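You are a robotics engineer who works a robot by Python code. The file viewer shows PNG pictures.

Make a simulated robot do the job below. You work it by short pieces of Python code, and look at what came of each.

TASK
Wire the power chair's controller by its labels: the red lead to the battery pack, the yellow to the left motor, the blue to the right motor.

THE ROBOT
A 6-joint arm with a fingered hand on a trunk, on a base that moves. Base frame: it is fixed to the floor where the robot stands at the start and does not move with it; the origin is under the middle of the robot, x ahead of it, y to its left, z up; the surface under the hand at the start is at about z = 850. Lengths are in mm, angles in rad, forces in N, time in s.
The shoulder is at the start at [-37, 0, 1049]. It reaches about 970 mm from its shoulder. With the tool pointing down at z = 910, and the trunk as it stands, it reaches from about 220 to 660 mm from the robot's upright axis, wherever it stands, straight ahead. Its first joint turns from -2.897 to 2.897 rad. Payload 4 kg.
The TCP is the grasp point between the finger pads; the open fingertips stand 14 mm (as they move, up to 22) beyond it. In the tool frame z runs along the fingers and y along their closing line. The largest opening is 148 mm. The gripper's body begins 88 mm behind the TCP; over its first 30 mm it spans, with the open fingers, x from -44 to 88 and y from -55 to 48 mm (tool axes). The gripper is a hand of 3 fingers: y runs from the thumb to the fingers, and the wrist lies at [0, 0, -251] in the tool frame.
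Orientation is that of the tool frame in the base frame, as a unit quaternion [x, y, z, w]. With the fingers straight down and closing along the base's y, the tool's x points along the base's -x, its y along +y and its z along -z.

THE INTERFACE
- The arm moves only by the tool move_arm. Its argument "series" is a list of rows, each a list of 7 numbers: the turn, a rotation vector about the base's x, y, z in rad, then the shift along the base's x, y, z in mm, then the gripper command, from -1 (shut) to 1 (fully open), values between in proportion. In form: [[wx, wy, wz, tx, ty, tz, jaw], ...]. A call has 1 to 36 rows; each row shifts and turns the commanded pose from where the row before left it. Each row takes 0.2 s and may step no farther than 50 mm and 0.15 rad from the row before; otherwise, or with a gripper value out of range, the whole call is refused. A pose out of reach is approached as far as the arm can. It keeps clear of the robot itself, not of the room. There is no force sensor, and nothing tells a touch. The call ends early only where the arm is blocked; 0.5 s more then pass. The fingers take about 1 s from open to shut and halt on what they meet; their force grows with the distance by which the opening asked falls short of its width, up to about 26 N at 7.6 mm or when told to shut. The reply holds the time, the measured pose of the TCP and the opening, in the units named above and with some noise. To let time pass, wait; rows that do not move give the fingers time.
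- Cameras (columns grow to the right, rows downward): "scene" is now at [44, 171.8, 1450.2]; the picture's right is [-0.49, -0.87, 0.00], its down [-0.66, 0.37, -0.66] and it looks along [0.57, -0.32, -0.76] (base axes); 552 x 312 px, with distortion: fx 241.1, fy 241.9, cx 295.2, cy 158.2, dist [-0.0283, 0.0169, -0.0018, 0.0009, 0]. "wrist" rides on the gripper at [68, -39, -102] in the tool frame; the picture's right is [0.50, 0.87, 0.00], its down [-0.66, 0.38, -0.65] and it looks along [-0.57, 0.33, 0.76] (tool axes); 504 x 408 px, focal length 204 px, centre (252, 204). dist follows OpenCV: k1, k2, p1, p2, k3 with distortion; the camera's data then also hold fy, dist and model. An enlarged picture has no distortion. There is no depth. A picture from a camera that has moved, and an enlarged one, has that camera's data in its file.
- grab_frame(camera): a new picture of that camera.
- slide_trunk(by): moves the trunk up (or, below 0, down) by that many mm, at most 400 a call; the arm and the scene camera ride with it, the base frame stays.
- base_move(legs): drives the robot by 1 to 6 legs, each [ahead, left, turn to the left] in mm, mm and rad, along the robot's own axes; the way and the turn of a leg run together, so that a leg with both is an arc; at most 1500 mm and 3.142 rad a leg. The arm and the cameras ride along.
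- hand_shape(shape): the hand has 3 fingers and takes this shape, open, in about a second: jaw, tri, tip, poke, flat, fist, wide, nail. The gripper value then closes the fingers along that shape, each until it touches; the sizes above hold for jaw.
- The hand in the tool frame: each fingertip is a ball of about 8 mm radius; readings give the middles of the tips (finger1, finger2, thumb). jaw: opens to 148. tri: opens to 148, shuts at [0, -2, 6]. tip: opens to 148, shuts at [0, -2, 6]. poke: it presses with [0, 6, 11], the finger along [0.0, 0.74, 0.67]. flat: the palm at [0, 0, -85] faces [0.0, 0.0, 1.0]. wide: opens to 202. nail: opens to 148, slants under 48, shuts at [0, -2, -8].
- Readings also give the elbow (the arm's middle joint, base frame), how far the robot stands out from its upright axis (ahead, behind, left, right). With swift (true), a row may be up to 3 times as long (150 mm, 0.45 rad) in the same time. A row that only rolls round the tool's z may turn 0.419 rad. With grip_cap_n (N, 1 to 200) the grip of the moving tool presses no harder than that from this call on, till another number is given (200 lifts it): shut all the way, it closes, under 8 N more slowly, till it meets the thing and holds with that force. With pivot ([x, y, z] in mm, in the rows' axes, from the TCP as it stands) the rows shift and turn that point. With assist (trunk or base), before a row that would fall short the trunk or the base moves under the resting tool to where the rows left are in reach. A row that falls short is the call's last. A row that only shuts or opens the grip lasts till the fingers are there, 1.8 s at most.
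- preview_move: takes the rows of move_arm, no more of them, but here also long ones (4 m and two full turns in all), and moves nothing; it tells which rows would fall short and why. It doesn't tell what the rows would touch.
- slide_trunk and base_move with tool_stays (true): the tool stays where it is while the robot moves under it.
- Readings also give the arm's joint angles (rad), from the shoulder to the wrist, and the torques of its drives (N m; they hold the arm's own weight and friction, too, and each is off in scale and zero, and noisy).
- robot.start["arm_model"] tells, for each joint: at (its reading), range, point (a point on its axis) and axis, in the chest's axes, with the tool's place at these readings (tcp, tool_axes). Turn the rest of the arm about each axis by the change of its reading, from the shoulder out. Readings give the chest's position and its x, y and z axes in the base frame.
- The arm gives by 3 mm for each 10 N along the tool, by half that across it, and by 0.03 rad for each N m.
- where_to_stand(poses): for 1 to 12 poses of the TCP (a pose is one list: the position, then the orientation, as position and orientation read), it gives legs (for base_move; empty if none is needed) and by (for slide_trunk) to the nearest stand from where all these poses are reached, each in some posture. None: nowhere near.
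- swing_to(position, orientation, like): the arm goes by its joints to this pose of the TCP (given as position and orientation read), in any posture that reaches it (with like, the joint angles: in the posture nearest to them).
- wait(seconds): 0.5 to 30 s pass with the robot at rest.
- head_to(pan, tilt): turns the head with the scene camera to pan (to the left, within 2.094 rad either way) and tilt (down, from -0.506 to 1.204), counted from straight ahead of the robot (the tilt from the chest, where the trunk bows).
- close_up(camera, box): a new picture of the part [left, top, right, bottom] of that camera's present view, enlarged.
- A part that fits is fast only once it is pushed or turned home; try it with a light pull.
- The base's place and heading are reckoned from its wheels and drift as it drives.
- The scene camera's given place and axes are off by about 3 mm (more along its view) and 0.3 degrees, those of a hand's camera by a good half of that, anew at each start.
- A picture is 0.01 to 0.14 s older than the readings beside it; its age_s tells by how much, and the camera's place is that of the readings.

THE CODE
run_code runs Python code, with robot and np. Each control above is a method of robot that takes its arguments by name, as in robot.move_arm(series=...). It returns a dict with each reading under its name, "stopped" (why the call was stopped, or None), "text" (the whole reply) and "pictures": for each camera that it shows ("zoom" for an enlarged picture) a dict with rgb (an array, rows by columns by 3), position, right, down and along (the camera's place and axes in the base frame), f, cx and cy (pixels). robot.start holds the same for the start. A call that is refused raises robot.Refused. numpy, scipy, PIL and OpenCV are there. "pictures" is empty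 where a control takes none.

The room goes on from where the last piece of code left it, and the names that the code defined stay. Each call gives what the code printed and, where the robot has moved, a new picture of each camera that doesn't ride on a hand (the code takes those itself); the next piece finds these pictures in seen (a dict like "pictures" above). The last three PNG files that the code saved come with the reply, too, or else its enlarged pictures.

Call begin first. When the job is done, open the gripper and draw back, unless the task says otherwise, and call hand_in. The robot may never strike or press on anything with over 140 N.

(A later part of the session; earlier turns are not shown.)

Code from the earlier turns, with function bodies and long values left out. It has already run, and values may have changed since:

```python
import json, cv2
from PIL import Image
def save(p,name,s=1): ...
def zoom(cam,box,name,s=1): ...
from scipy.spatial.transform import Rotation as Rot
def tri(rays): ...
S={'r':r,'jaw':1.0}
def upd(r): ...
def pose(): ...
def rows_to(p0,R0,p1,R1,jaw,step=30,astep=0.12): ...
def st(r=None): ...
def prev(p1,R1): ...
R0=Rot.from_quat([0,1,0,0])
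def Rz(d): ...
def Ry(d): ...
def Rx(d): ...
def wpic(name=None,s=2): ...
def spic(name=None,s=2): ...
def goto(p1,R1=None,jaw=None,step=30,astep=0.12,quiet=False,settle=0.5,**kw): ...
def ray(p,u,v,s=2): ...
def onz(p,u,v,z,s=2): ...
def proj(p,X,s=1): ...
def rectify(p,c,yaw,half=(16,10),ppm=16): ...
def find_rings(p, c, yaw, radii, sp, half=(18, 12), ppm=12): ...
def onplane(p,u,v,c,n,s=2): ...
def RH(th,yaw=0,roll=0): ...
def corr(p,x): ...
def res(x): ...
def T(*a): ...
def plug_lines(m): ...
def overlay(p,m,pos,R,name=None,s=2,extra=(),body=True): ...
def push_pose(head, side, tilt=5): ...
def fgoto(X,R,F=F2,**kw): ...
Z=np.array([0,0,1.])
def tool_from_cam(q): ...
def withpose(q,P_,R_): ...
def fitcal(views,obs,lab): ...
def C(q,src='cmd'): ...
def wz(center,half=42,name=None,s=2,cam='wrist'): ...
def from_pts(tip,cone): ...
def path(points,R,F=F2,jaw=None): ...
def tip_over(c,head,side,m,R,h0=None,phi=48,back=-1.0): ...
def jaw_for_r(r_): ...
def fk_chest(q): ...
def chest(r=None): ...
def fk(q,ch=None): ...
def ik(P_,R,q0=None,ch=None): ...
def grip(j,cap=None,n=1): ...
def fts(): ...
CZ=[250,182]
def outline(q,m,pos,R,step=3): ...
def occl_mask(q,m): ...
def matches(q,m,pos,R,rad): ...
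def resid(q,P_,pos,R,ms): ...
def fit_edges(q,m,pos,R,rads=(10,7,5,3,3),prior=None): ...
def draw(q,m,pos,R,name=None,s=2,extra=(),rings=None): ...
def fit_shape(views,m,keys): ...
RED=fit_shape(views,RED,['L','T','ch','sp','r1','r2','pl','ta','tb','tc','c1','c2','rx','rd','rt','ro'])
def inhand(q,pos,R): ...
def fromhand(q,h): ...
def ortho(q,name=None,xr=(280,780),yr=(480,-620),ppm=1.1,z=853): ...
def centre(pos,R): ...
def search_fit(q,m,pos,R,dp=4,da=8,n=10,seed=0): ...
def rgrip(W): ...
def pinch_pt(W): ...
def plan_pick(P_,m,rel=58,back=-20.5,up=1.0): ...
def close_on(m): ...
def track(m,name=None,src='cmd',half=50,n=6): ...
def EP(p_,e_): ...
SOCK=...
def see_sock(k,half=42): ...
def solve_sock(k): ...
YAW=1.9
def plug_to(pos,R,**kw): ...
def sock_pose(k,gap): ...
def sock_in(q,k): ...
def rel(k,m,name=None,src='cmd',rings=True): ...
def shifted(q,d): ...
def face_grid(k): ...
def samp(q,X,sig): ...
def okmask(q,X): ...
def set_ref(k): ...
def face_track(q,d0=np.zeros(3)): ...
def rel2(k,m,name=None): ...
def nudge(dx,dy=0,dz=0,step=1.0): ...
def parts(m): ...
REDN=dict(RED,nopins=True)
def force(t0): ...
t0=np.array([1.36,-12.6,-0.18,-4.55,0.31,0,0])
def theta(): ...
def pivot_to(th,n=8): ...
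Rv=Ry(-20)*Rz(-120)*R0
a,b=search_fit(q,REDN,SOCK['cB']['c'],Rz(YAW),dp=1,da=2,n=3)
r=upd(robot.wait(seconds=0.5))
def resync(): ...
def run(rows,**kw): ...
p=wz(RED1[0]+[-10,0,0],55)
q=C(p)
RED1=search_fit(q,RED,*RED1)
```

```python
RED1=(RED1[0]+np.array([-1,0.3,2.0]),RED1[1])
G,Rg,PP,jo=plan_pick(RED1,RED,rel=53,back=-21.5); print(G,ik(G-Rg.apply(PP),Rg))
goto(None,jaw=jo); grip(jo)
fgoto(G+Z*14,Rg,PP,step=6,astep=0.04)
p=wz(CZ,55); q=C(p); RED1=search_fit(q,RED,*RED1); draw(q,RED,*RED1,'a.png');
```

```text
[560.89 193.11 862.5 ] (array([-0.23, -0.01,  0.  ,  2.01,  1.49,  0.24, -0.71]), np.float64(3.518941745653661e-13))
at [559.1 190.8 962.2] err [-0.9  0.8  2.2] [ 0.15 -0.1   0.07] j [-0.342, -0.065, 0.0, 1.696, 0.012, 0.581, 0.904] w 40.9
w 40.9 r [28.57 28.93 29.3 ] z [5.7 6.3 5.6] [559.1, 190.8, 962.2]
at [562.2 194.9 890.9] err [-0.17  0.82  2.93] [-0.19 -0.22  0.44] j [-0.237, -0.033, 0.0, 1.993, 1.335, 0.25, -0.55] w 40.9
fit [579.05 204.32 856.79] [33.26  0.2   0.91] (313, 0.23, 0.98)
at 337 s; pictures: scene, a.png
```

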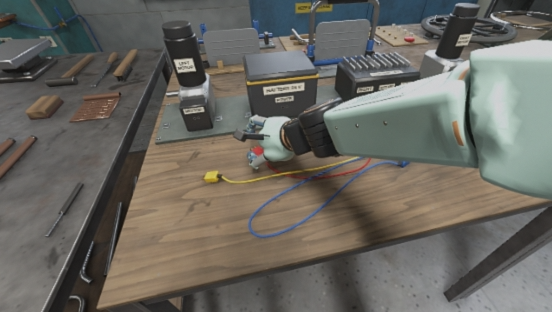

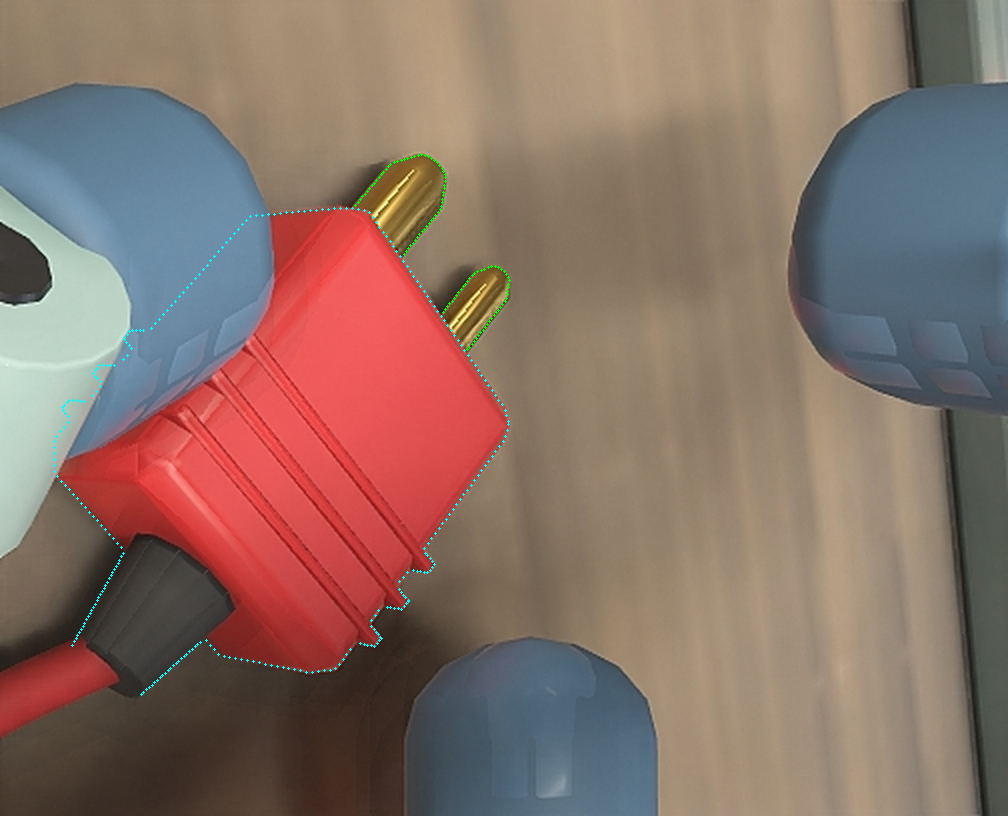

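```python
S['cp']=S['cp']+[0,0,1.5]; RED1=(RED1[0]+[0,0,1.5],RED1[1])
def plan_pick(P_,m,rel=55,back=-21.5,up=1.0,hmin=10.3):
    pos,R=P_; yaw,pitch,roll=R.as_euler('ZYX',degrees=True)
    Rg=RH(rel-pitch,yaw); G=pos+R.apply([back,0,up]); G[2]=max(G[2],pos[2]-m['T']/2+hmin)
    return G,Rg,pinch_pt(m['W']),jaw_for_r(rgrip(m['W'])+8.5)
G,Rg,PP,jo=plan_pick(RED1,RED,rel=53); print(G)
fgoto(G,Rg,PP,step=2.5)
close_on(RED)
q=C(wz(CZ,50)); S['hh']=inhand(q,*RED1)
track(RED)
goto(S['cp']+Z*45,step=5)
grip(jaw_for_r(17),22)
track(RED,'a.png')
print(ik(*(lambda P_,R:(P_-(R*S['hh'][1].inv()).apply(S['hh'][0]),R*S['hh'][1].inv()))(*sock_pose('batt',-12))))
plug_to(*sock_pose('batt',30),step=8,astep=0.05)
rel('batt',RED,'b.png');
```

```text
[561.08 192.52 860.58]
at [562.1 193.6 873.3] err [-0.49  0.1   1.26] [ 0.21 -0.43  0.18] j [-0.232, -0.01, 0.0, 2.018, 1.527, 0.25, -0.745] w 41.9
w 30.1 r [18.9  22.35 22.  ] z [4.1 4.4 5.5] [561.1, 192.8, 873.8]
w 25.6 r [ 4.79 20.9  20.22] z [-0.5  5.4  4.8] [561.1, 192.8, 873.7]
fit [580.23 205.32 860.4 ] [36.13  2.77 -4.42] (281, 0.27, 0.98)
  pinch in plug [-22.91  -0.24  -0.1 ] r [ 4.79 20.9  20.22]
at [561.5 193.8 918.9] err [-1.09  0.3   1.86] [-0.17 -0.31  0.2 ] j [-0.239, -0.066, 0.0, 1.951, 1.066, 0.274, -0.272] w 26.4
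w 26.4 r [ 0.9  21.38 20.6 ] z [-4.1  4.9  5.7] [561.5, 193.9, 918.8]
fit [579.62 204.29 903.46] [33.65  3.85  0.06] (285, 0.26, 0.98)
  pinch in plug [-21.94  -0.13   1.09] r [ 0.9  21.38 20.6 ]
(array([-0.24,  0.12,  0.  ,  1.73,  1.86, -0.21, -0.76]), np.float64(1.758840057530243e-13))
PROBLEM time_s: 348.1
position: [597.9, 148.1, 918.2]
orientation: [0.81, 0.355, 0.464, 0.053]
width: 25.8
shape: jaw
fingertips: [[0.0, 0.9, -4.1], [-17.9, 11.7, 4.9], [0.4, -20.6, 5.7]]
joint angles: [-0.243, -0.042, 0.0, 1.946, 0.522, 0.035, 0.436]
joint torques: [-1.4, -9.67, -0.22, -4.29, 0.08, -0.71, -0.04]
elbow: [98.5, 6.1, 1213.8]
out of reach, approached as far as the arm can: row 8 (row 8: the arm can't take that pose from this posture; short by 5.0 mm and 0.035 rad)
joints allow a turn about the tool's z of: [2.618, -4.189]
trunk travel left (down, up): [-10.0, 307.0]
robot x, y, heading: [-0.5, 3.1, 0.002]
stands out: [616.0, 308.0, 349.0, 260.0]
chest position: [-41.9, 0.5, 861.6]
chest axes: [[0.97, 0.0, -0.2431], [0.0, 1.0, 0.0], [0.2431, 0.0, 0.97]]
head pan, tilt: [-0.199, 0.75]
Traceback (most recent call last):
  File "code59", line 16, in <module>
    plug_to(*sock_pose('batt',30),step=8,astep=0.05)
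    ~~~~~~~^^^^^^^^^^^^^^^^^^^^^^^^^^^^^^^^^^^^^^^^^
  File "code47", line 3, in plug_to
    hp,hR=S['hh']; Rt=R*hR.inv(); return goto(np.array(pos,float)-Rt.apply(hp),Rt,**kw)
                                         ~~~~^^^^^^^^^^^^^^^^^^^^^^^^^^^^^^^^^^^^^^^^^^
  File "code8", line 8, in goto
    r=run(rows_to(p0,R0_,p1,R1,S['jaw'],step,astep),**kw)
  File "code57", line 12, in run
    print('PROBLEM',r['text']); r['stopped']=r['stopped'] or 'short'; raise RuntimeError('move fell short')
                                                                      ^^^^^^^^^^^^^^^^^^^^^^^^^^^^^^^^^^^^^
RuntimeError: move fell short
at 348 s; pictures: scene, a.png
```

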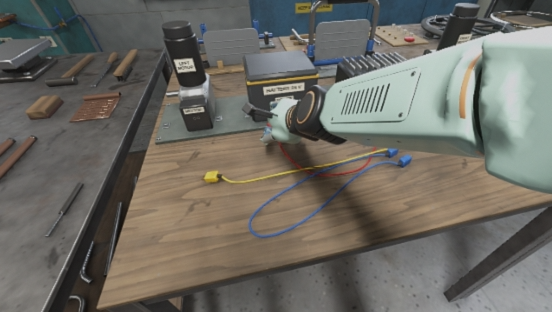

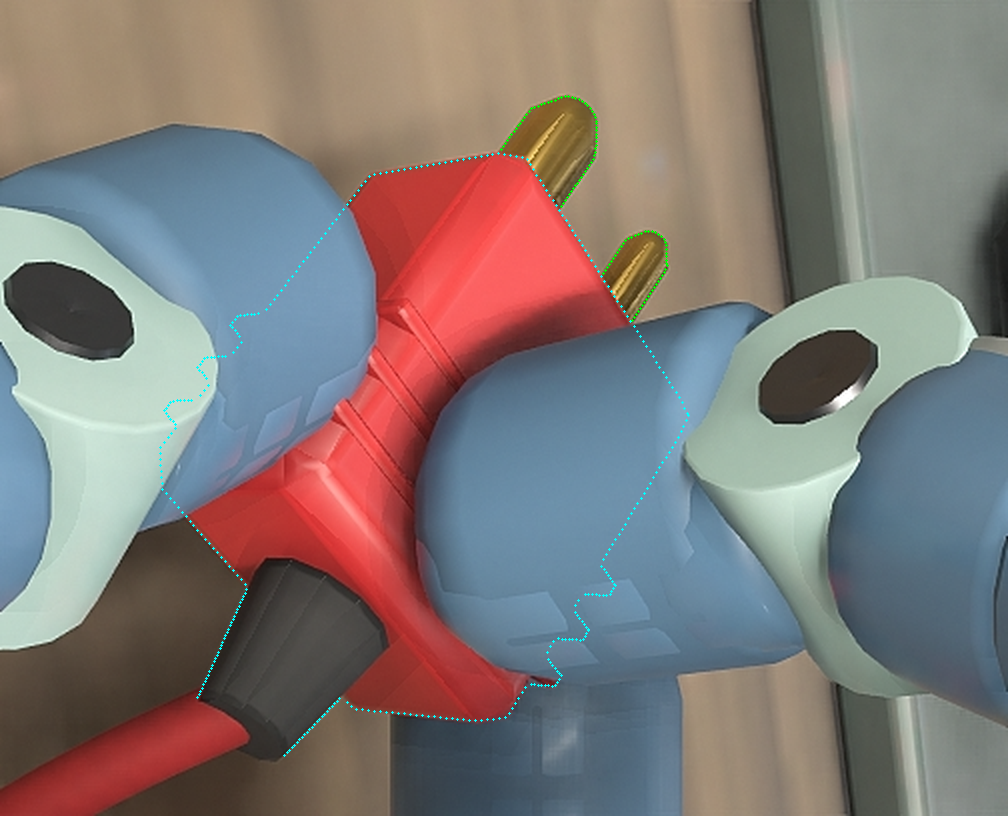

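```python
resync()
P_=S['cp']; goto(P_+[0,0,8],Rot.from_rotvec(Rz(15).apply([0,np.radians(14),0]))*S['cR'],step=2,astep=0.03)
def floorview(pan,tilt,name):
    upd(robot.head_to(pan=pan,tilt=tilt)); q=spic(); im=np.array(Image.fromarray(q['rgb']).resize((1104,624),Image.LANCZOS))
    for x in range(-1000,601,200):
        for y in range(-1000,1001,200):
            X=np.array([x,y,0.]); d=X-q['position']
            if d@q['along']>0.55*np.linalg.norm(d):
                u=proj(q,X,2)[0]; cv2.circle(im,(int(u[0]),int(u[1])),2,(255,0,0),-1); cv2.putText(im,f'{x//100},{y//100}',(int(u[0])+3,int(u[1])),0,0.4,(255,255,0),1)
    Image.fromarray(im).save(name)
floorview(2.05,1.1,'a.png'); floorview(0.6,1.15,'b.png'); floorview(-2.05,0.9,'c.png'); upd(robot.head_to(pan=-0.1,tilt=0.7));
```

```text
resync [597.55 147.08 917.56]
at [597.2 147.4 925.5] err [-0.35  0.32 -0.06] [-0.38  0.25 -0.09] j [-0.257, 0.007, 0.0, 1.712, -0.028, 0.466, 0.995] w 26.2
at 360 s; pictures: scene, a.png, b.png, c.png
```

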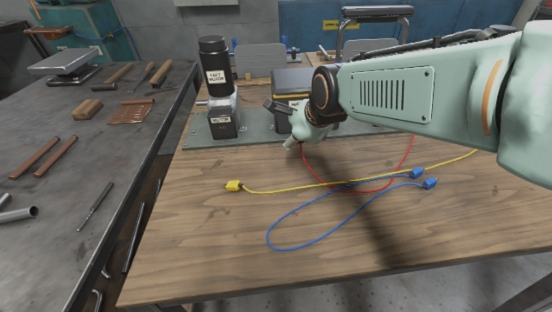

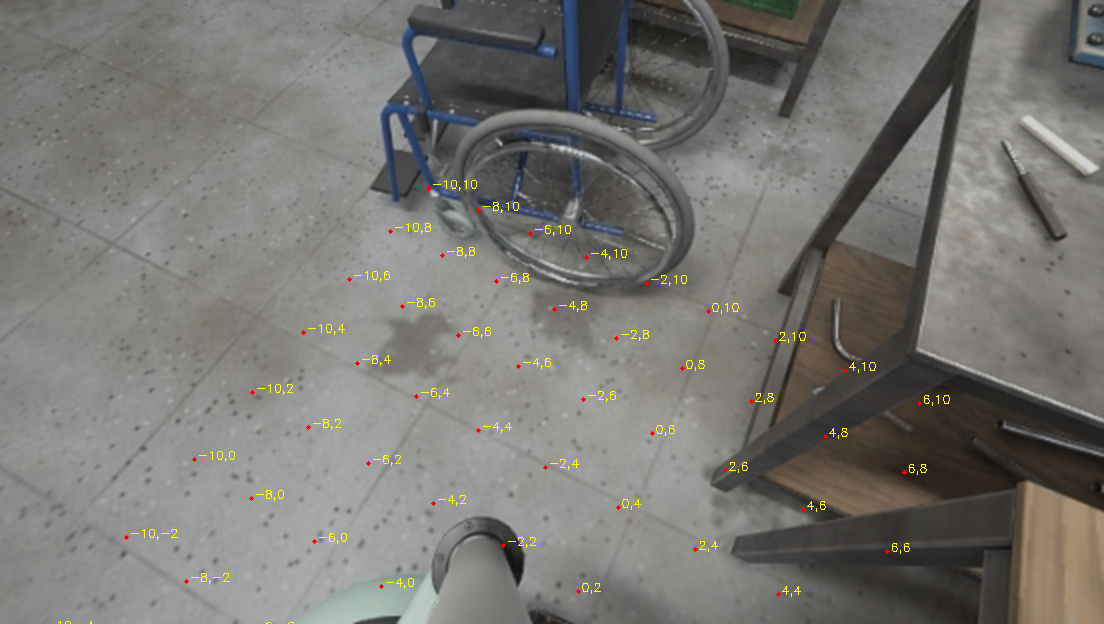

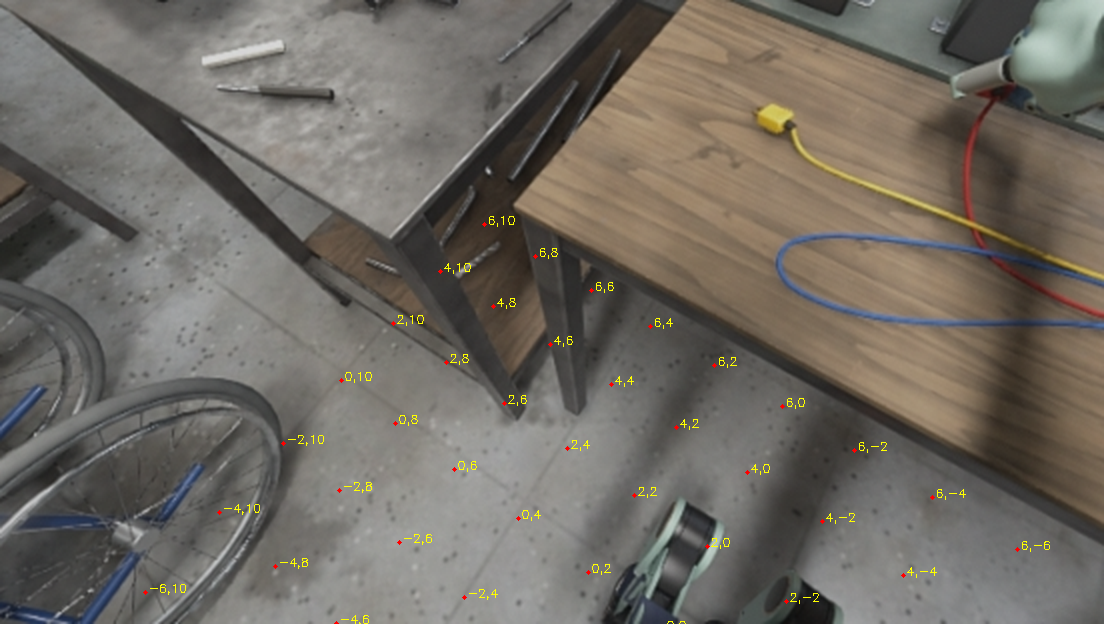

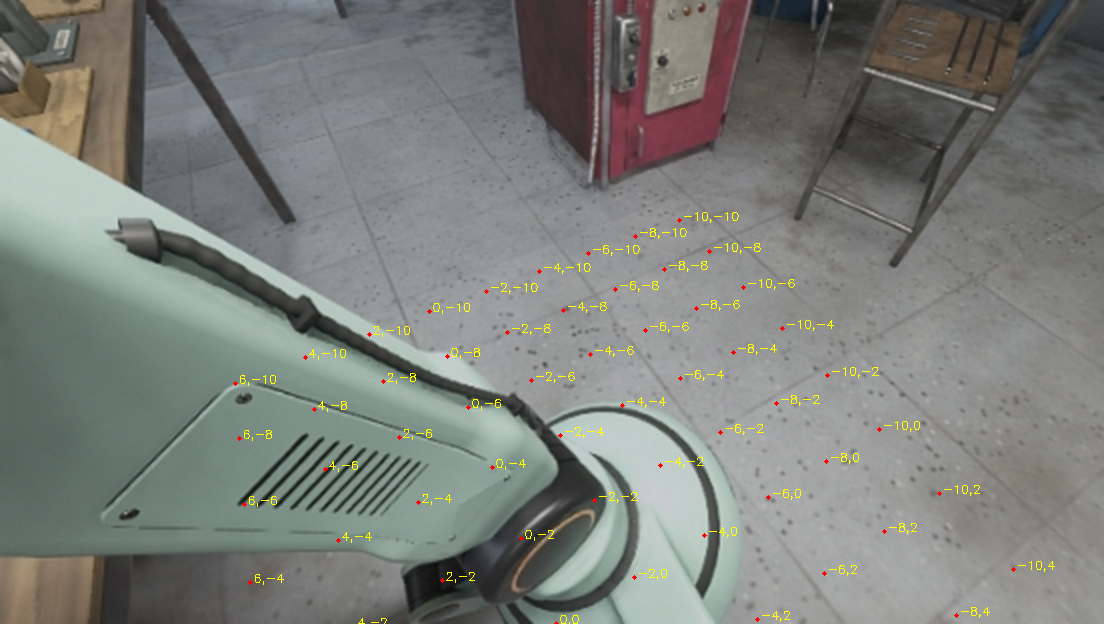

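```python
SOCK['mL']=dict(c=np.array([684.3,350.,904.5]),rad=(2.8,2.8),sp=10)
SOCK['mR']=dict(c=np.array([712.,-490.,904.5]),rad=(2.8,2.8),sp=10)
def check(base,items):
    o,Rch=chest(); b=np.array(S['r']['robot x, y, heading']); ch=(o+[base[0]-b[0],base[1]-b[1],0],Rch); print('base',base)
    for nm,X,R_ in items:
        q,e_=ik(np.array(X,float)-R_.apply(PP),R_,[0,0.3,0,1.3,0,0.5,1.0],ch); print('  ',nm,q,round(e_,1))
def sock_items(k): return [(k+str(th),SOCK[k]['c']+[dx,0,0],RH(th,YAW)) for th,dx in ((57,-70),(57,-18),(73,-18))]
for b in [(-130,120),(-120,250),(-80,300),(-150,200)]:
    check(b,sock_items('batt')+sock_items('mL')+[('pickYA',[500,300,865],RH(41,71))])
```

```text
base (-130, 120)
   batt57 [0.04 0.29 0.   1.45 0.36 0.17 0.66] 0.0
   batt57 [0.03 0.44 0.   1.19 0.21 0.28 0.81] 0.0
   batt73 [ 0.04  0.41  0.    1.44 -0.29 -0.24  1.32] 0.0
   mL57 [-0.44  0.41  0.    1.27 -1.04  0.45  2.17] 0.0
   mL57 [-0.4   0.57  0.    0.99 -0.79  0.5   1.89] 0.0
   mL73 [-0.41  0.52  0.    1.27  1.18 -0.41 -0.09] 0.0
   pickYA [-0.06  0.38  0.    1.26  0.74  1.08 -0.44] 0.0
base (-120, 250)
   batt57 [ 0.3   0.33  0.    1.4   1.04  0.36 -0.08] 0.0
   batt57 [0.27 0.47 0.   1.14 0.78 0.41 0.2 ] 0.0
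   batt73 [ 0.28  0.44  0.    1.4  -0.99 -0.38  1.98] 0.0
   mL57 [-0.2   0.27  0.    1.49 -0.84  0.22  1.93] 0.0
   mL57 [-0.18  0.41  0.    1.25 -0.53  0.28  1.6 ] 0.0
   mL73 [-0.18  0.38  0.    1.49  0.55 -0.29  0.51] 0.0
   pickYA [ 0.19  0.38  0.    1.27  0.8   1.25 -0.64] 0.0
base (-80, 300)
   batt57 [ 0.42  0.28  0.    1.5   1.24  0.45 -0.32] 0.0
   batt57 [ 0.38  0.41  0.    1.28  1.03  0.46 -0.09] 0.0
   batt73 [ 0.4   0.39  0.    1.51 -1.04 -0.5   2.  ] 0.0
   mL57 [-0.1   0.15  0.    1.68 -0.77  0.1   1.83] 0.0
   mL57 [-0.09  0.28  0.    1.47 -0.38  0.17  1.43] 0.0
   mL73 [-0.09  0.27  0.    1.69  0.19 -0.34  0.86] 0.0
   pickYA [ 0.31  0.3   0.    1.41  0.83  1.29 -0.77] 0.0
base (-150, 200)
   batt57 [0.19 0.37 0.   1.31 0.76 0.3  0.23] 0.0
   batt57 [0.17 0.54 0.   1.02 0.51 0.4  0.49] 0.0
   batt73 [ 0.18  0.48  0.    1.31 -0.91 -0.27  1.92] 0.0
   mL57 [-0.28  0.38  0.    1.31 -0.83  0.33  1.93] 0.0
   mL57 [-0.26  0.54  0.    1.01 -0.57  0.41  1.64] 0.0
   mL73 [-0.26  0.49  0.    1.3   0.95 -0.29  0.12] 0.0
   pickYA [ 0.09  0.45  0.    1.14  0.77  1.22 -0.52] 0.0
at 360 s; pictures: none, as the robot has not moved
```

```python
r=upd(robot.base_move(legs=[[-150,200,0]],tool_stays=True)); print(r['text']); upd(robot.wait(seconds=0.5)); resync()
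upd(robot.head_to(pan=-0.4,tilt=0.65))
track(RED,'a.png'); wpic('b.png');
```

```text
time_s: 366.6
position: [597.7, 148.9, 926.8]
orientation: [0.857, 0.377, 0.35, 0.039]
width: 25.8
shape: jaw
fingertips: [[0.0, 0.9, -4.1], [-18.2, 9.9, 4.5], [0.4, -20.6, 5.7]]
joint angles: [0.192, 0.431, 0.0, 1.035, 0.487, 0.826, 0.356]
joint torques: [0.29, -15.47, -0.28, -4.85, 0.25, -0.5, 0.0]
elbow: [96.6, 164.9, 1125.6]
trunk travel left (down, up): [-7.0, 310.0]
robot x, y, heading: [-153.8, 197.1, 0.0]
stands out: [770.0, 308.0, 343.0, 260.0]
chest position: [-192.0, 198.4, 863.6]
chest axes: [[0.97, 0.004, -0.2431], [-0.0041, 1.0, 0.0], [0.2431, 0.001, 0.97]]
head pan, tilt: [-0.099, 0.7]
resync [596.55 149.23 925.9 ]
fit [612.62 154.08 907.74] [17.35 17.55 -0.31] (273, 0.25, 0.93)
  pinch in plug [-22.48   0.36   0.73] r [ 0.9  20.72 20.6 ]
at 368 s; pictures: scene, a.png, b.png
```

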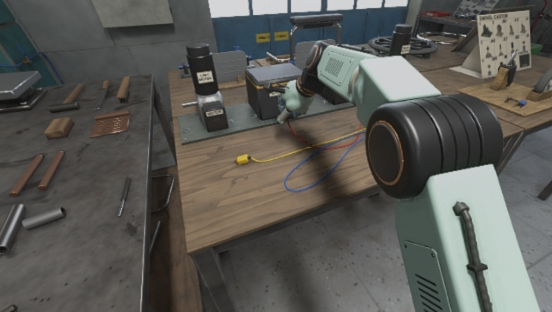

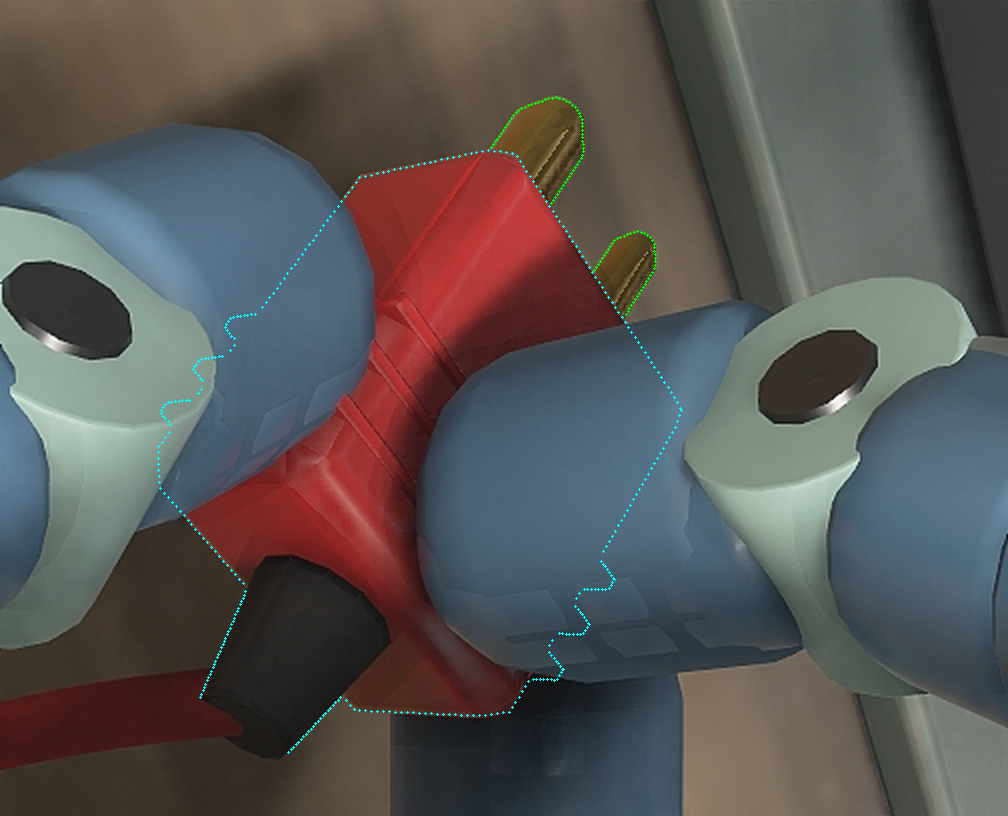

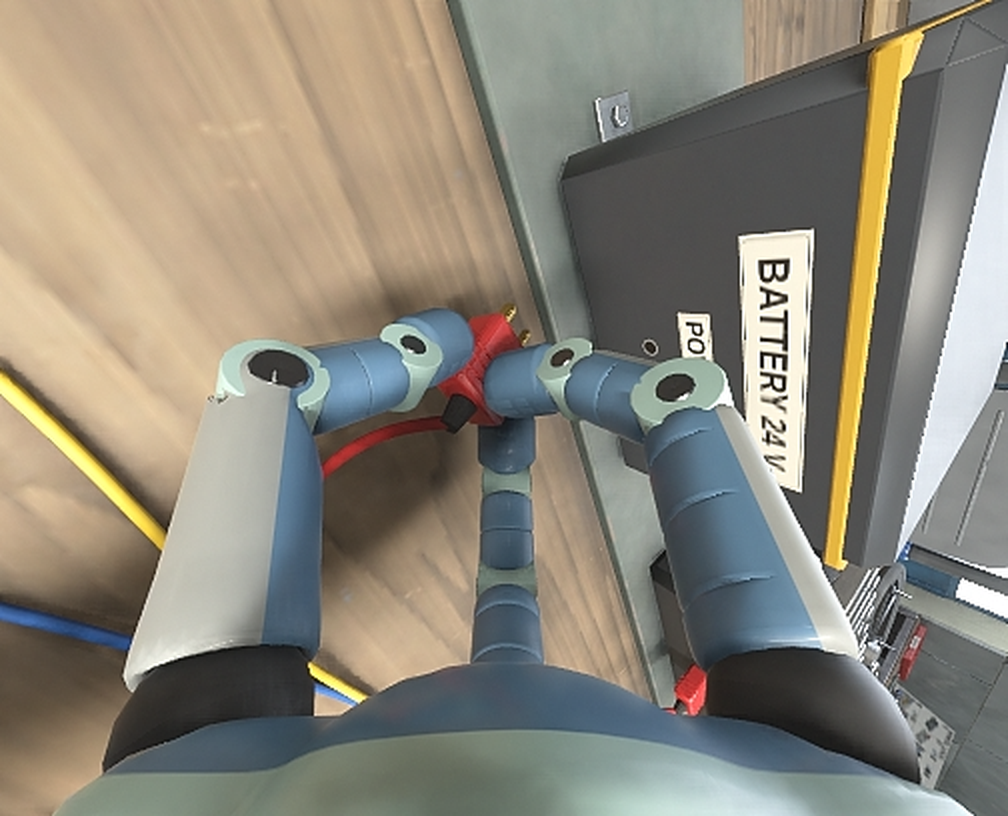

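```python
def approach(k,m,gaps,name=None):
    for g in gaps:
        plug_to(*sock_pose(k,g),step=5 if g>10 else 2,astep=0.04)
        rel(k,m,name)
        c,c2,sc=S['sc']
        if sc>0.7: SOCK[k]['c']=c2 if g>15 else (c+c2)/2
        else: print('rings not found'); return False
    return True
for k_ in ('L','W','T','ch','sp','r1','r2','pl','c1','c2','rx','rd'): RED[k_]*=0.994
REDN=dict(RED,nopins=True)
approach('batt',RED,[35],'a.png') and approach('batt',RED,[20,10],'b.png') and approach('batt',RED,[5],'c.png')
```

```text
at [624.4 105.9 917.3] err [0.35 1.37 0.55] [ 0.17 -0.14  0.02] j [0.202, 0.374, 0.0, 1.333, 0.944, 0.279, 0.054] w 26.0
fit [645.15 105.46 905.41] [ 1.56 -0.79  0.2 ] (248, 0.24, 0.98)
Traceback (most recent call last):
  File "code48", line 12, in rel
    if rings: c,c2,sc=sock_in(q,k); S['sc']=(c,c2,sc)
                      ~~~~~~~^^^^^
  File "code48", line 3, in sock_in
    s=SOCK[k]; o,rad,sc,im=find_rings(q,s['c'],YAW,s['rad'],s['sp'],half=(16,10))
                           ~~~~~~~~~~^^^^^^^^^^^^^^^^^^^^^^^^^^^^^^^^^^^^^^^^^^^^
  File "code10", line 31, in find_rings
    f=least_squares(lambda q:np.hypot(*(pts-q[:2]).T)-q[2],[*cc,rr],loss='soft_l1',f_scale=0.5)
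  File "code10", line 31, in <lambda>
    f=least_squares(lambda q:np.hypot(*(pts-q[:2]).T)-q[2],[*cc,rr],loss='soft_l1',f_scale=0.5)
                                        ~~~^~~~~~
ValueError: operands could not be broadcast together with shapes (0,) (2,)
at 372 s; pictures: scene, 657_zoom.png
```

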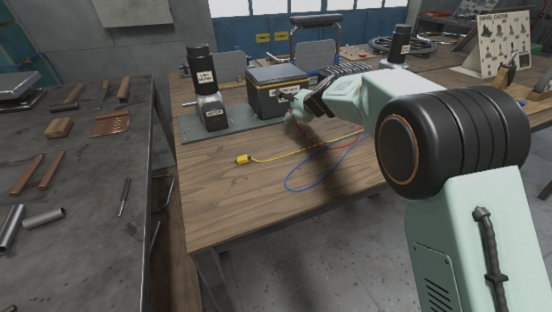

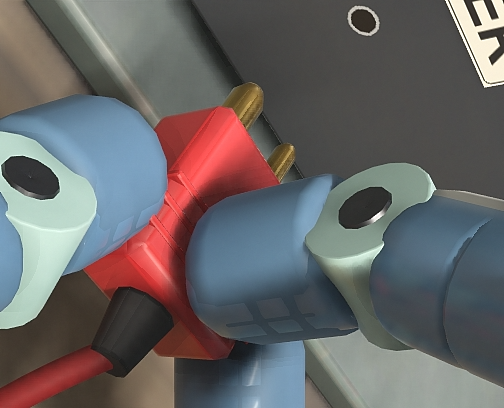

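```python
def rel(k,m,name=None):
    p=wz((256,178),56); q=C(p); pos,R=fromhand(q,S['hh']); pos,R=search_fit(q,m,pos,R,dp=1.5,da=4,n=3); S['hh']=inhand(q,pos,R); S['q']=q
    q2=C(wz(SOCK[k]['c'],42)); S['q2']=q2; c,c2,sc=sock_in(q2,k); S['sc']=(c,c2,sc); c=(c+c2)/2
    Rs=Rz(YAW); tip=Rs.inv().apply(pos+R.apply([12,0,0])-c); ang=(Rs.inv()*R).as_euler('ZYX',degrees=True)
    print('  tip rel socket',tip,'ang',ang); sp=SOCK[k]['sp']/2
    if name: draw(q,m,pos,R,name,extra=[c+Rs.apply([0,sp,0]),c+Rs.apply([0,-sp,0])])
    S['tip']=tip; return tip,ang
approach('batt',RED,[35],'a.png') and approach('batt',RED,[20,10],'b.png') and approach('batt',RED,[5.5],'c.png')
```

```text
at [626.  104.5 917.8] err [1.41 0.36 1.67] [ 0.06 -0.14 -0.3 ] j [0.204, 0.379, 0.0, 1.319, 0.881, 0.291, 0.113] w 25.7
fit [645.57 104.98 904.33] [1.63 0.21 0.03] (245, 0.27, 0.97)
  rings sc 0.82 r [3.87 2.86] plane [692.44 108.36 904.28] sp 12.11 dz 0.02 byscale [691.26 108.88 905.13]
  tip rel socket [-34.37  -2.16  -0.42] ang [-0.27  0.21  0.03]
at [639.1 106.  917. ] err [ 0.85 -0.89  0.14] [ 0.16  0.21 -0.31] j [0.194, 0.415, 0.0, 1.251, 0.785, 0.304, 0.215] w 25.7
fit [659.17 107.76 905.09] [1.47 0.36 0.08] (232, 0.23, 0.97)
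  rings sc 0.84 r [3.84 2.83] plane [691.27 108.59 904.99] sp 12.01 dz 0.04 byscale [691.13 108.66 905.1 ]
  tip rel socket [-20.04   0.11  -0.03] ang [-0.43  0.36  0.08]
at [649.2 106.  918.1] err [ 1.04 -0.91  1.36] [-0.22  0.04  0.08] j [0.194, 0.445, 0.0, 1.204, 0.777, 0.316, 0.218] w 26.5
fit [668.95 107.88 905.29] [1.89 0.08 0.24] (222, 0.19, 0.96)
  rings sc 0.85 r [3.82 2.82] plane [691.12 109.04 904.83] sp 12.01 dz 0.05 byscale [691.07 109.06 904.88]
  tip rel socket [-10.18  -0.43   0.41] ang [-0.01  0.08  0.24]
at [652.7 107.6 916.9] err [-0.1   0.06  0.62] [0.15 0.27 0.03] j [0.19, 0.459, 0.0, 1.182, 0.75, 0.319, 0.246] w 26.5
fit [673.55 108.6  904.74] [2.08 0.45 0.12] (218, 0.19, 0.95)
  rings sc 0.84 r [3.83 2.81] plane [691.11 108.59 904.98] sp 12.0 dz 0.01 byscale [691.08 108.61 905.01]
  tip rel socket [-5.54  0.62 -0.35] ang [0.18 0.45 0.12]
at 378 s; pictures: scene, a.png, b.png, c.png
```

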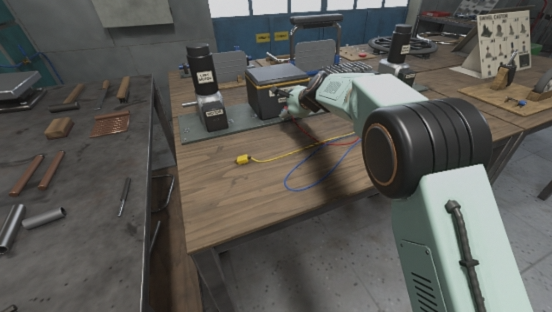

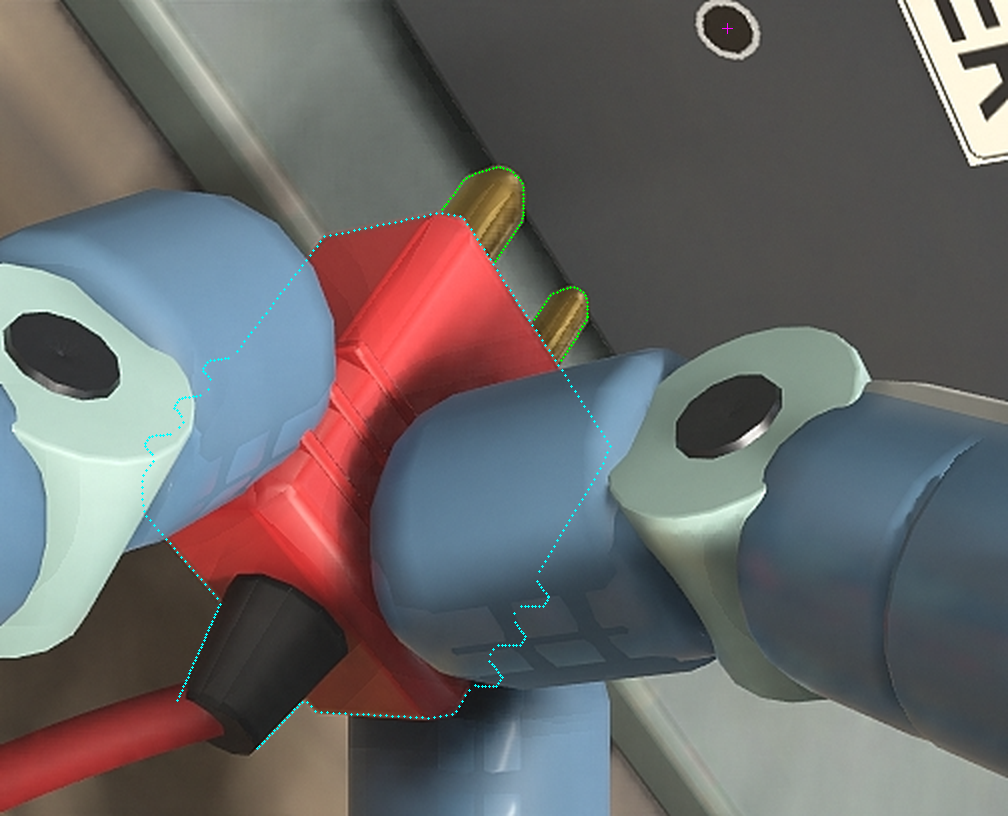

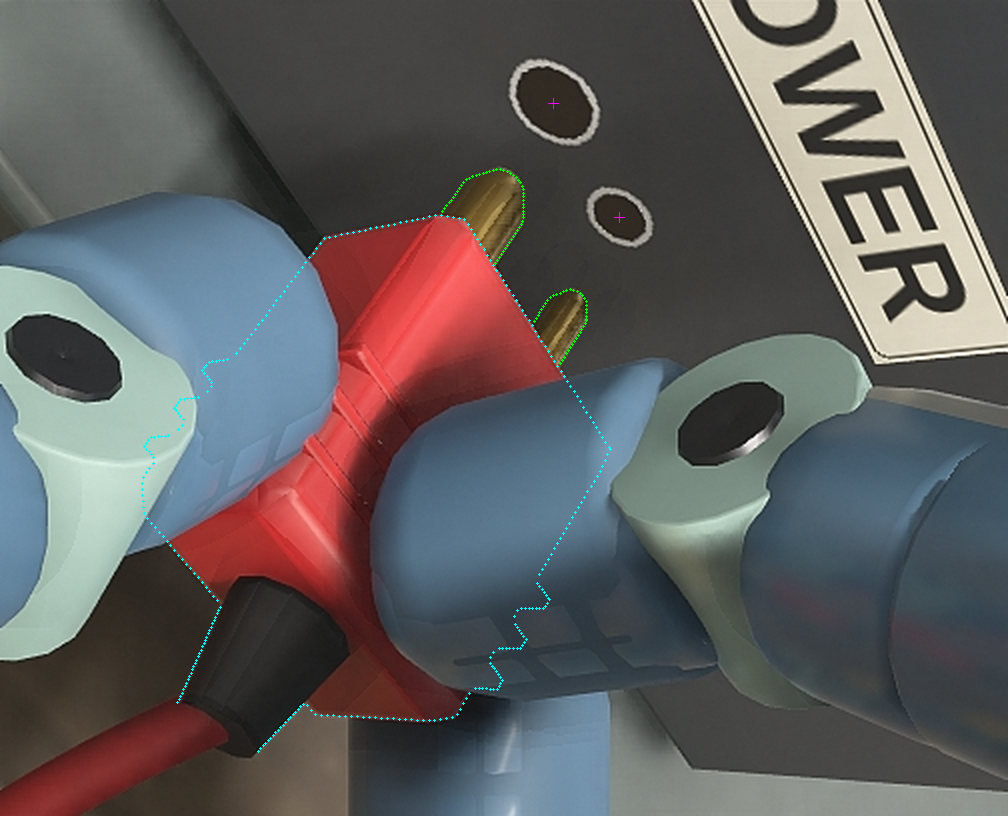

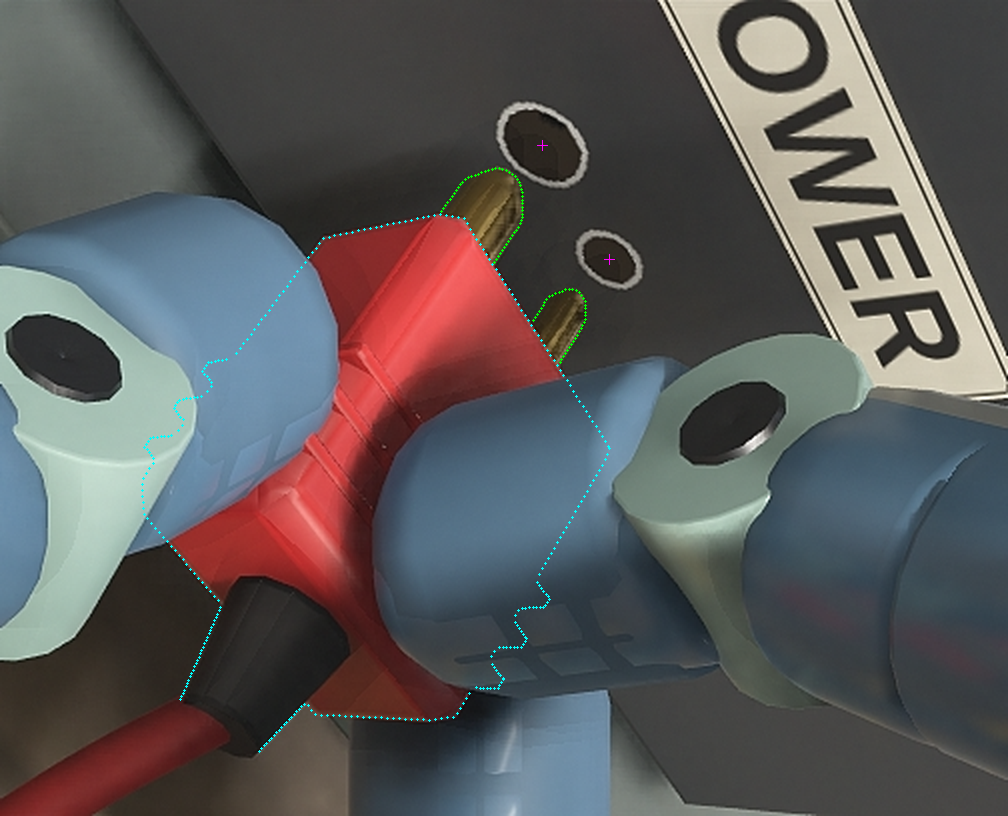

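```python
def rel2(k,m,name=None):
    p=wz((256,178),56); q=C(p); lag=(tool_from_cam(p)[0]+p['tcp'][0])/2-p['cmd'][0]-S['bias']
    best=min([face_track(q,d0) for d0 in (S['d'],lag)],key=lambda t:t[1]); d,e_,n=best; S['d']=d; q=shifted(q,d)
    pos,R=fromhand(q,S['hh'])
    pos,R,inf=fit_edges(q,m,pos,R,rads=(10,7,5,3,3)); S['hh']=inhand(q,pos,R)
    Rs=Rz(YAW); c=SOCK[k]['c']; f_=Rs.inv().apply(pos-c); v=Rs.inv().apply(pos-q['position']); v/=np.linalg.norm(v)
    t=-(f_[1:]@v[1:])/(v[1:]@v[1:]); F=force(S['t0'])
    print('lag',Rs.inv().apply(d),'rms',round(e_,2),'| face',f_,'on axis %.2f'%(f_[0]+t*v[0]),'ang',(Rs.inv()*R).as_euler('ZYX',degrees=True),inf,'F',F)
    if name: draw(q,m,pos,R,name)
    return f_,F
def start_insert(k):
    q=S['q']; S['bias']=(tool_from_cam(q)[0]+q['tcp'][0])/2-q['cmd'][0]; set_ref(k); S['d']=np.zeros(3)
    tip=S['tip']; nudge(-tip[0]-1.8,-0.7*tip[1],-0.7*tip[2]); S['t0']=np.array(S['r']['joint torques'])
start_insert('batt'); rel2('batt',RED,'a.png')
nudge(3); rel2('batt',RED,'b.png')
nudge(2.5); rel2('batt',REDN,'c.png');
```

```text
ref pts 7297
lag [-0.55 -0.15 -0.41] rms 0.04 | face [-14.39   0.02  -0.13] on axis -14.46 ang [ 0.17 -0.19  0.18] (219, 0.22, 0.89) F [0. 0. 0.]
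lag [-0.62 -0.11 -0.15] rms 0.08 | face [-11.36   0.12   0.61] on axis -10.93 ang [ 0.49 -1.62  0.17] (212, 0.25, 0.83) F [-0.   -0.36 -0.26]
lag [-1.62  0.18  0.28] rms 0.09 | face [-10.09   0.34   0.69] on axis -9.52 ang [ 0.22 -0.77  0.35] (125, 0.15, 0.98) F [ 1.78 -0.07 -0.21]
at 383 s; pictures: scene, a.png, b.png, c.png
```

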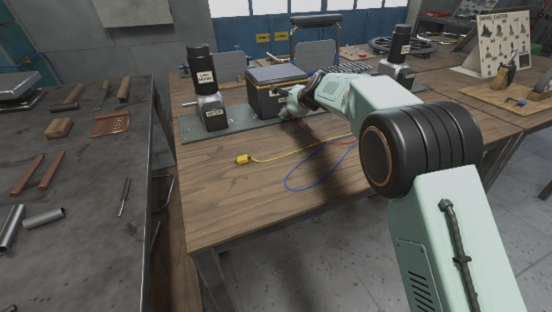

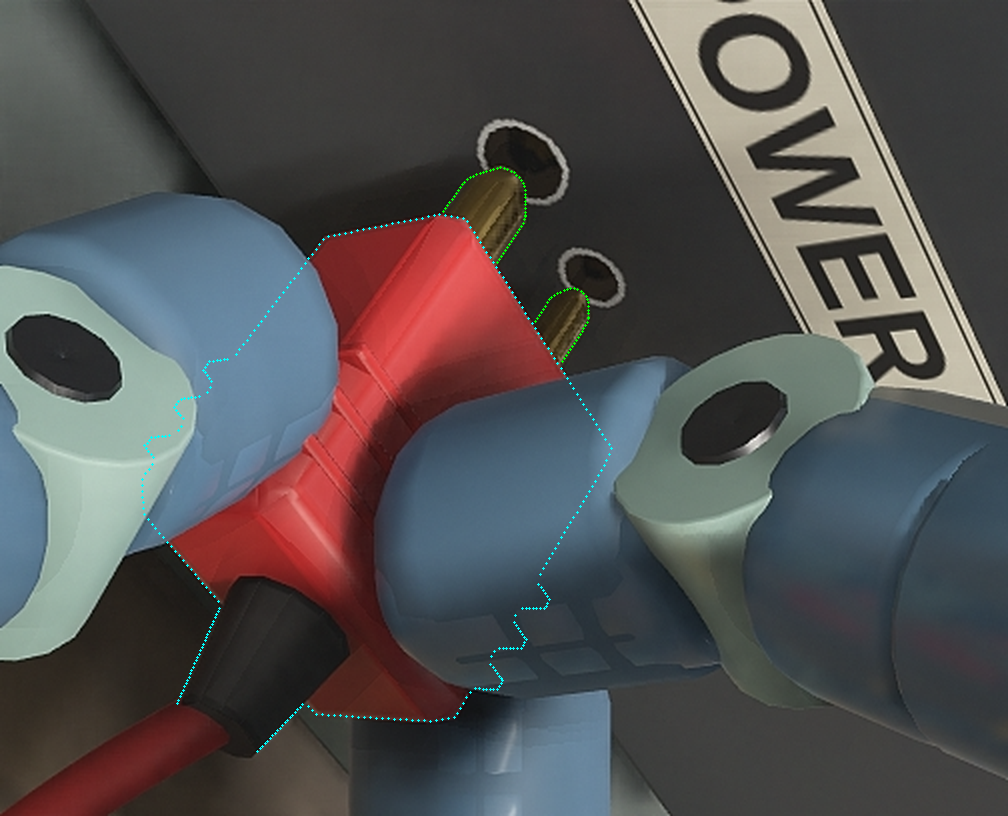

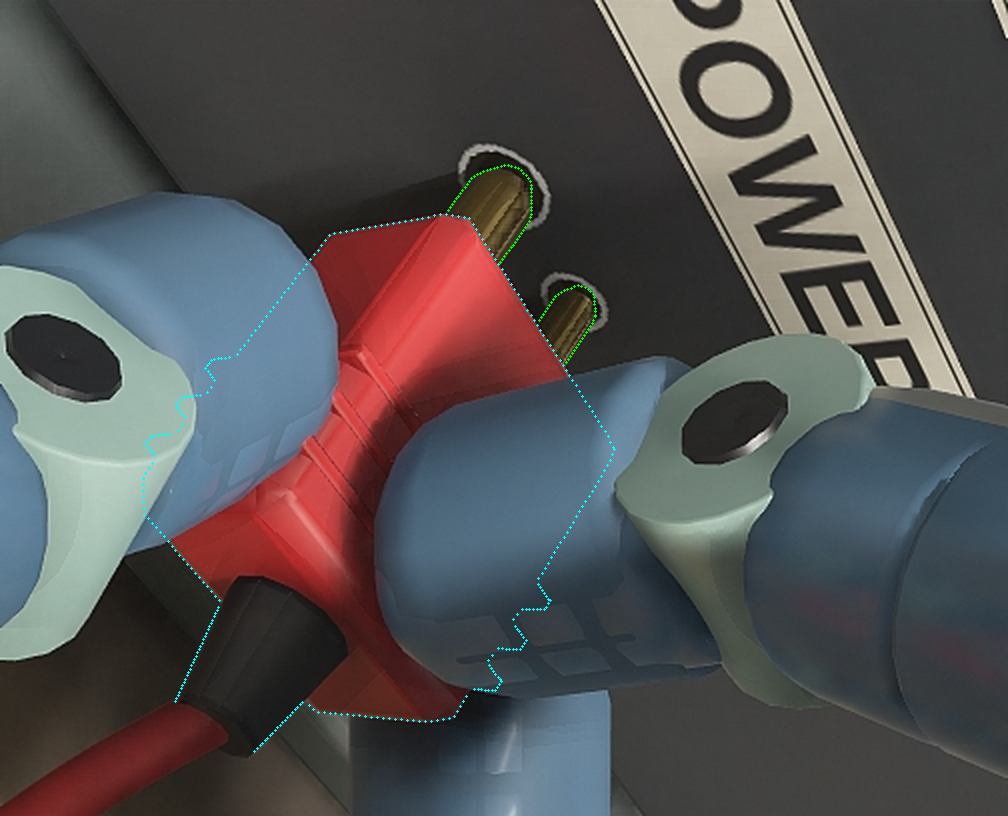

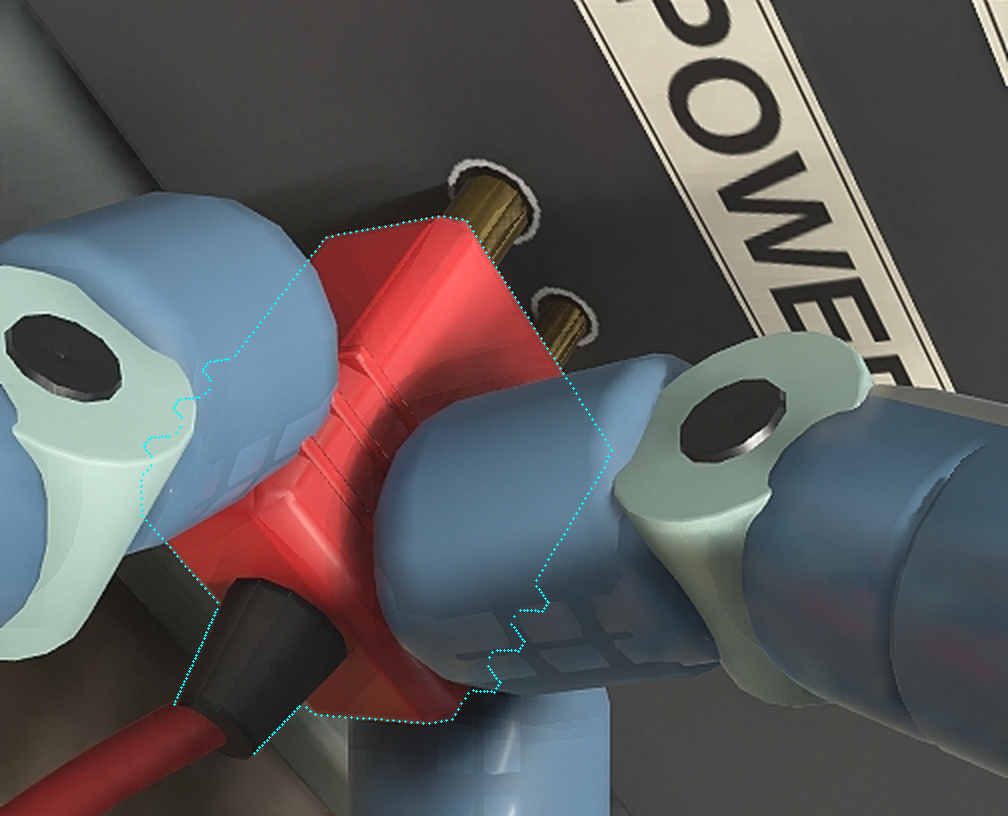

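```python
def push_home(k,m,nmax=11,fmax=12.5):
    for i in range(nmax):
        nudge(2); f_,F=rel2(k,m,'a.png' if i<3 else 'b.png')
        if F[0]>fmax or np.linalg.norm(F[1:])>8: break
push_home('batt',REDN)
```

```text
lag [-2.35  0.15 -0.04] rms 0.1 | face [-8.93  0.3   0.51] on axis -8.48 ang [ 0.22 -1.22  0.38] (124, 0.19, 0.98) F [ 3.47  0.31 -0.28]
lag [-2.25  0.24  0.35] rms 0.14 | face [-6.92  0.38  0.74] on axis -6.30 ang [ 0.13 -0.7   0.39] (121, 0.19, 0.98) F [ 3.26  0.22 -0.05]
lag [-2.83 -0.2   0.21] rms 0.16 | face [-5.75  0.06  0.43] on axis -5.45 ang [ 0.37 -0.27  0.37] (124, 0.18, 0.98) F [ 5.47 -0.21 -0.15]
lag [-4.32 -0.37  0.02] rms 0.17 | face [-5.3   0.06  0.35] on axis -5.05 ang [ 0.72 -0.71  0.35] (120, 0.19, 0.97) F [ 6.33 -0.89 -0.42]
lag [-4.23 -0.61  0.12] rms 0.23 | face [-3.62 -0.31  0.  ] on axis -3.75 ang [0.09 0.61 0.47] (119, 0.2, 0.97) F [ 8.94  0.62 -0.17]
lag [-4.73  0.12  1.41] rms 0.27 | face [-2.05  0.57  1.19] on axis -1.08 ang [0.35 0.74 0.48] (122, 0.21, 0.96) F [ 7.13 -0.44  0.31]
lag [-5.33  0.38  1.16] rms 0.26 | face [-0.71  0.7   1.07] on axis 0.24 ang [0.25 0.13 0.65] (116, 0.21, 0.98) F [8.29 0.24 0.24]
lag [-6.5   0.04  0.95] rms 0.28 | face [-0.41  0.45  0.77] on axis 0.24 ang [-0.01  0.34  0.42] (115, 0.22, 0.97) F [11.85 -0.49  0.57]
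lag [-7.22  0.53  1.85] rms 0.27 | face [-0.72  0.67  1.03] on axis 0.16 ang [0.34 0.51 0.87] (127, 0.18, 0.97) F [13.84 -0.51  0.02]
at 396 s; pictures: scene, a.png, b.png
```

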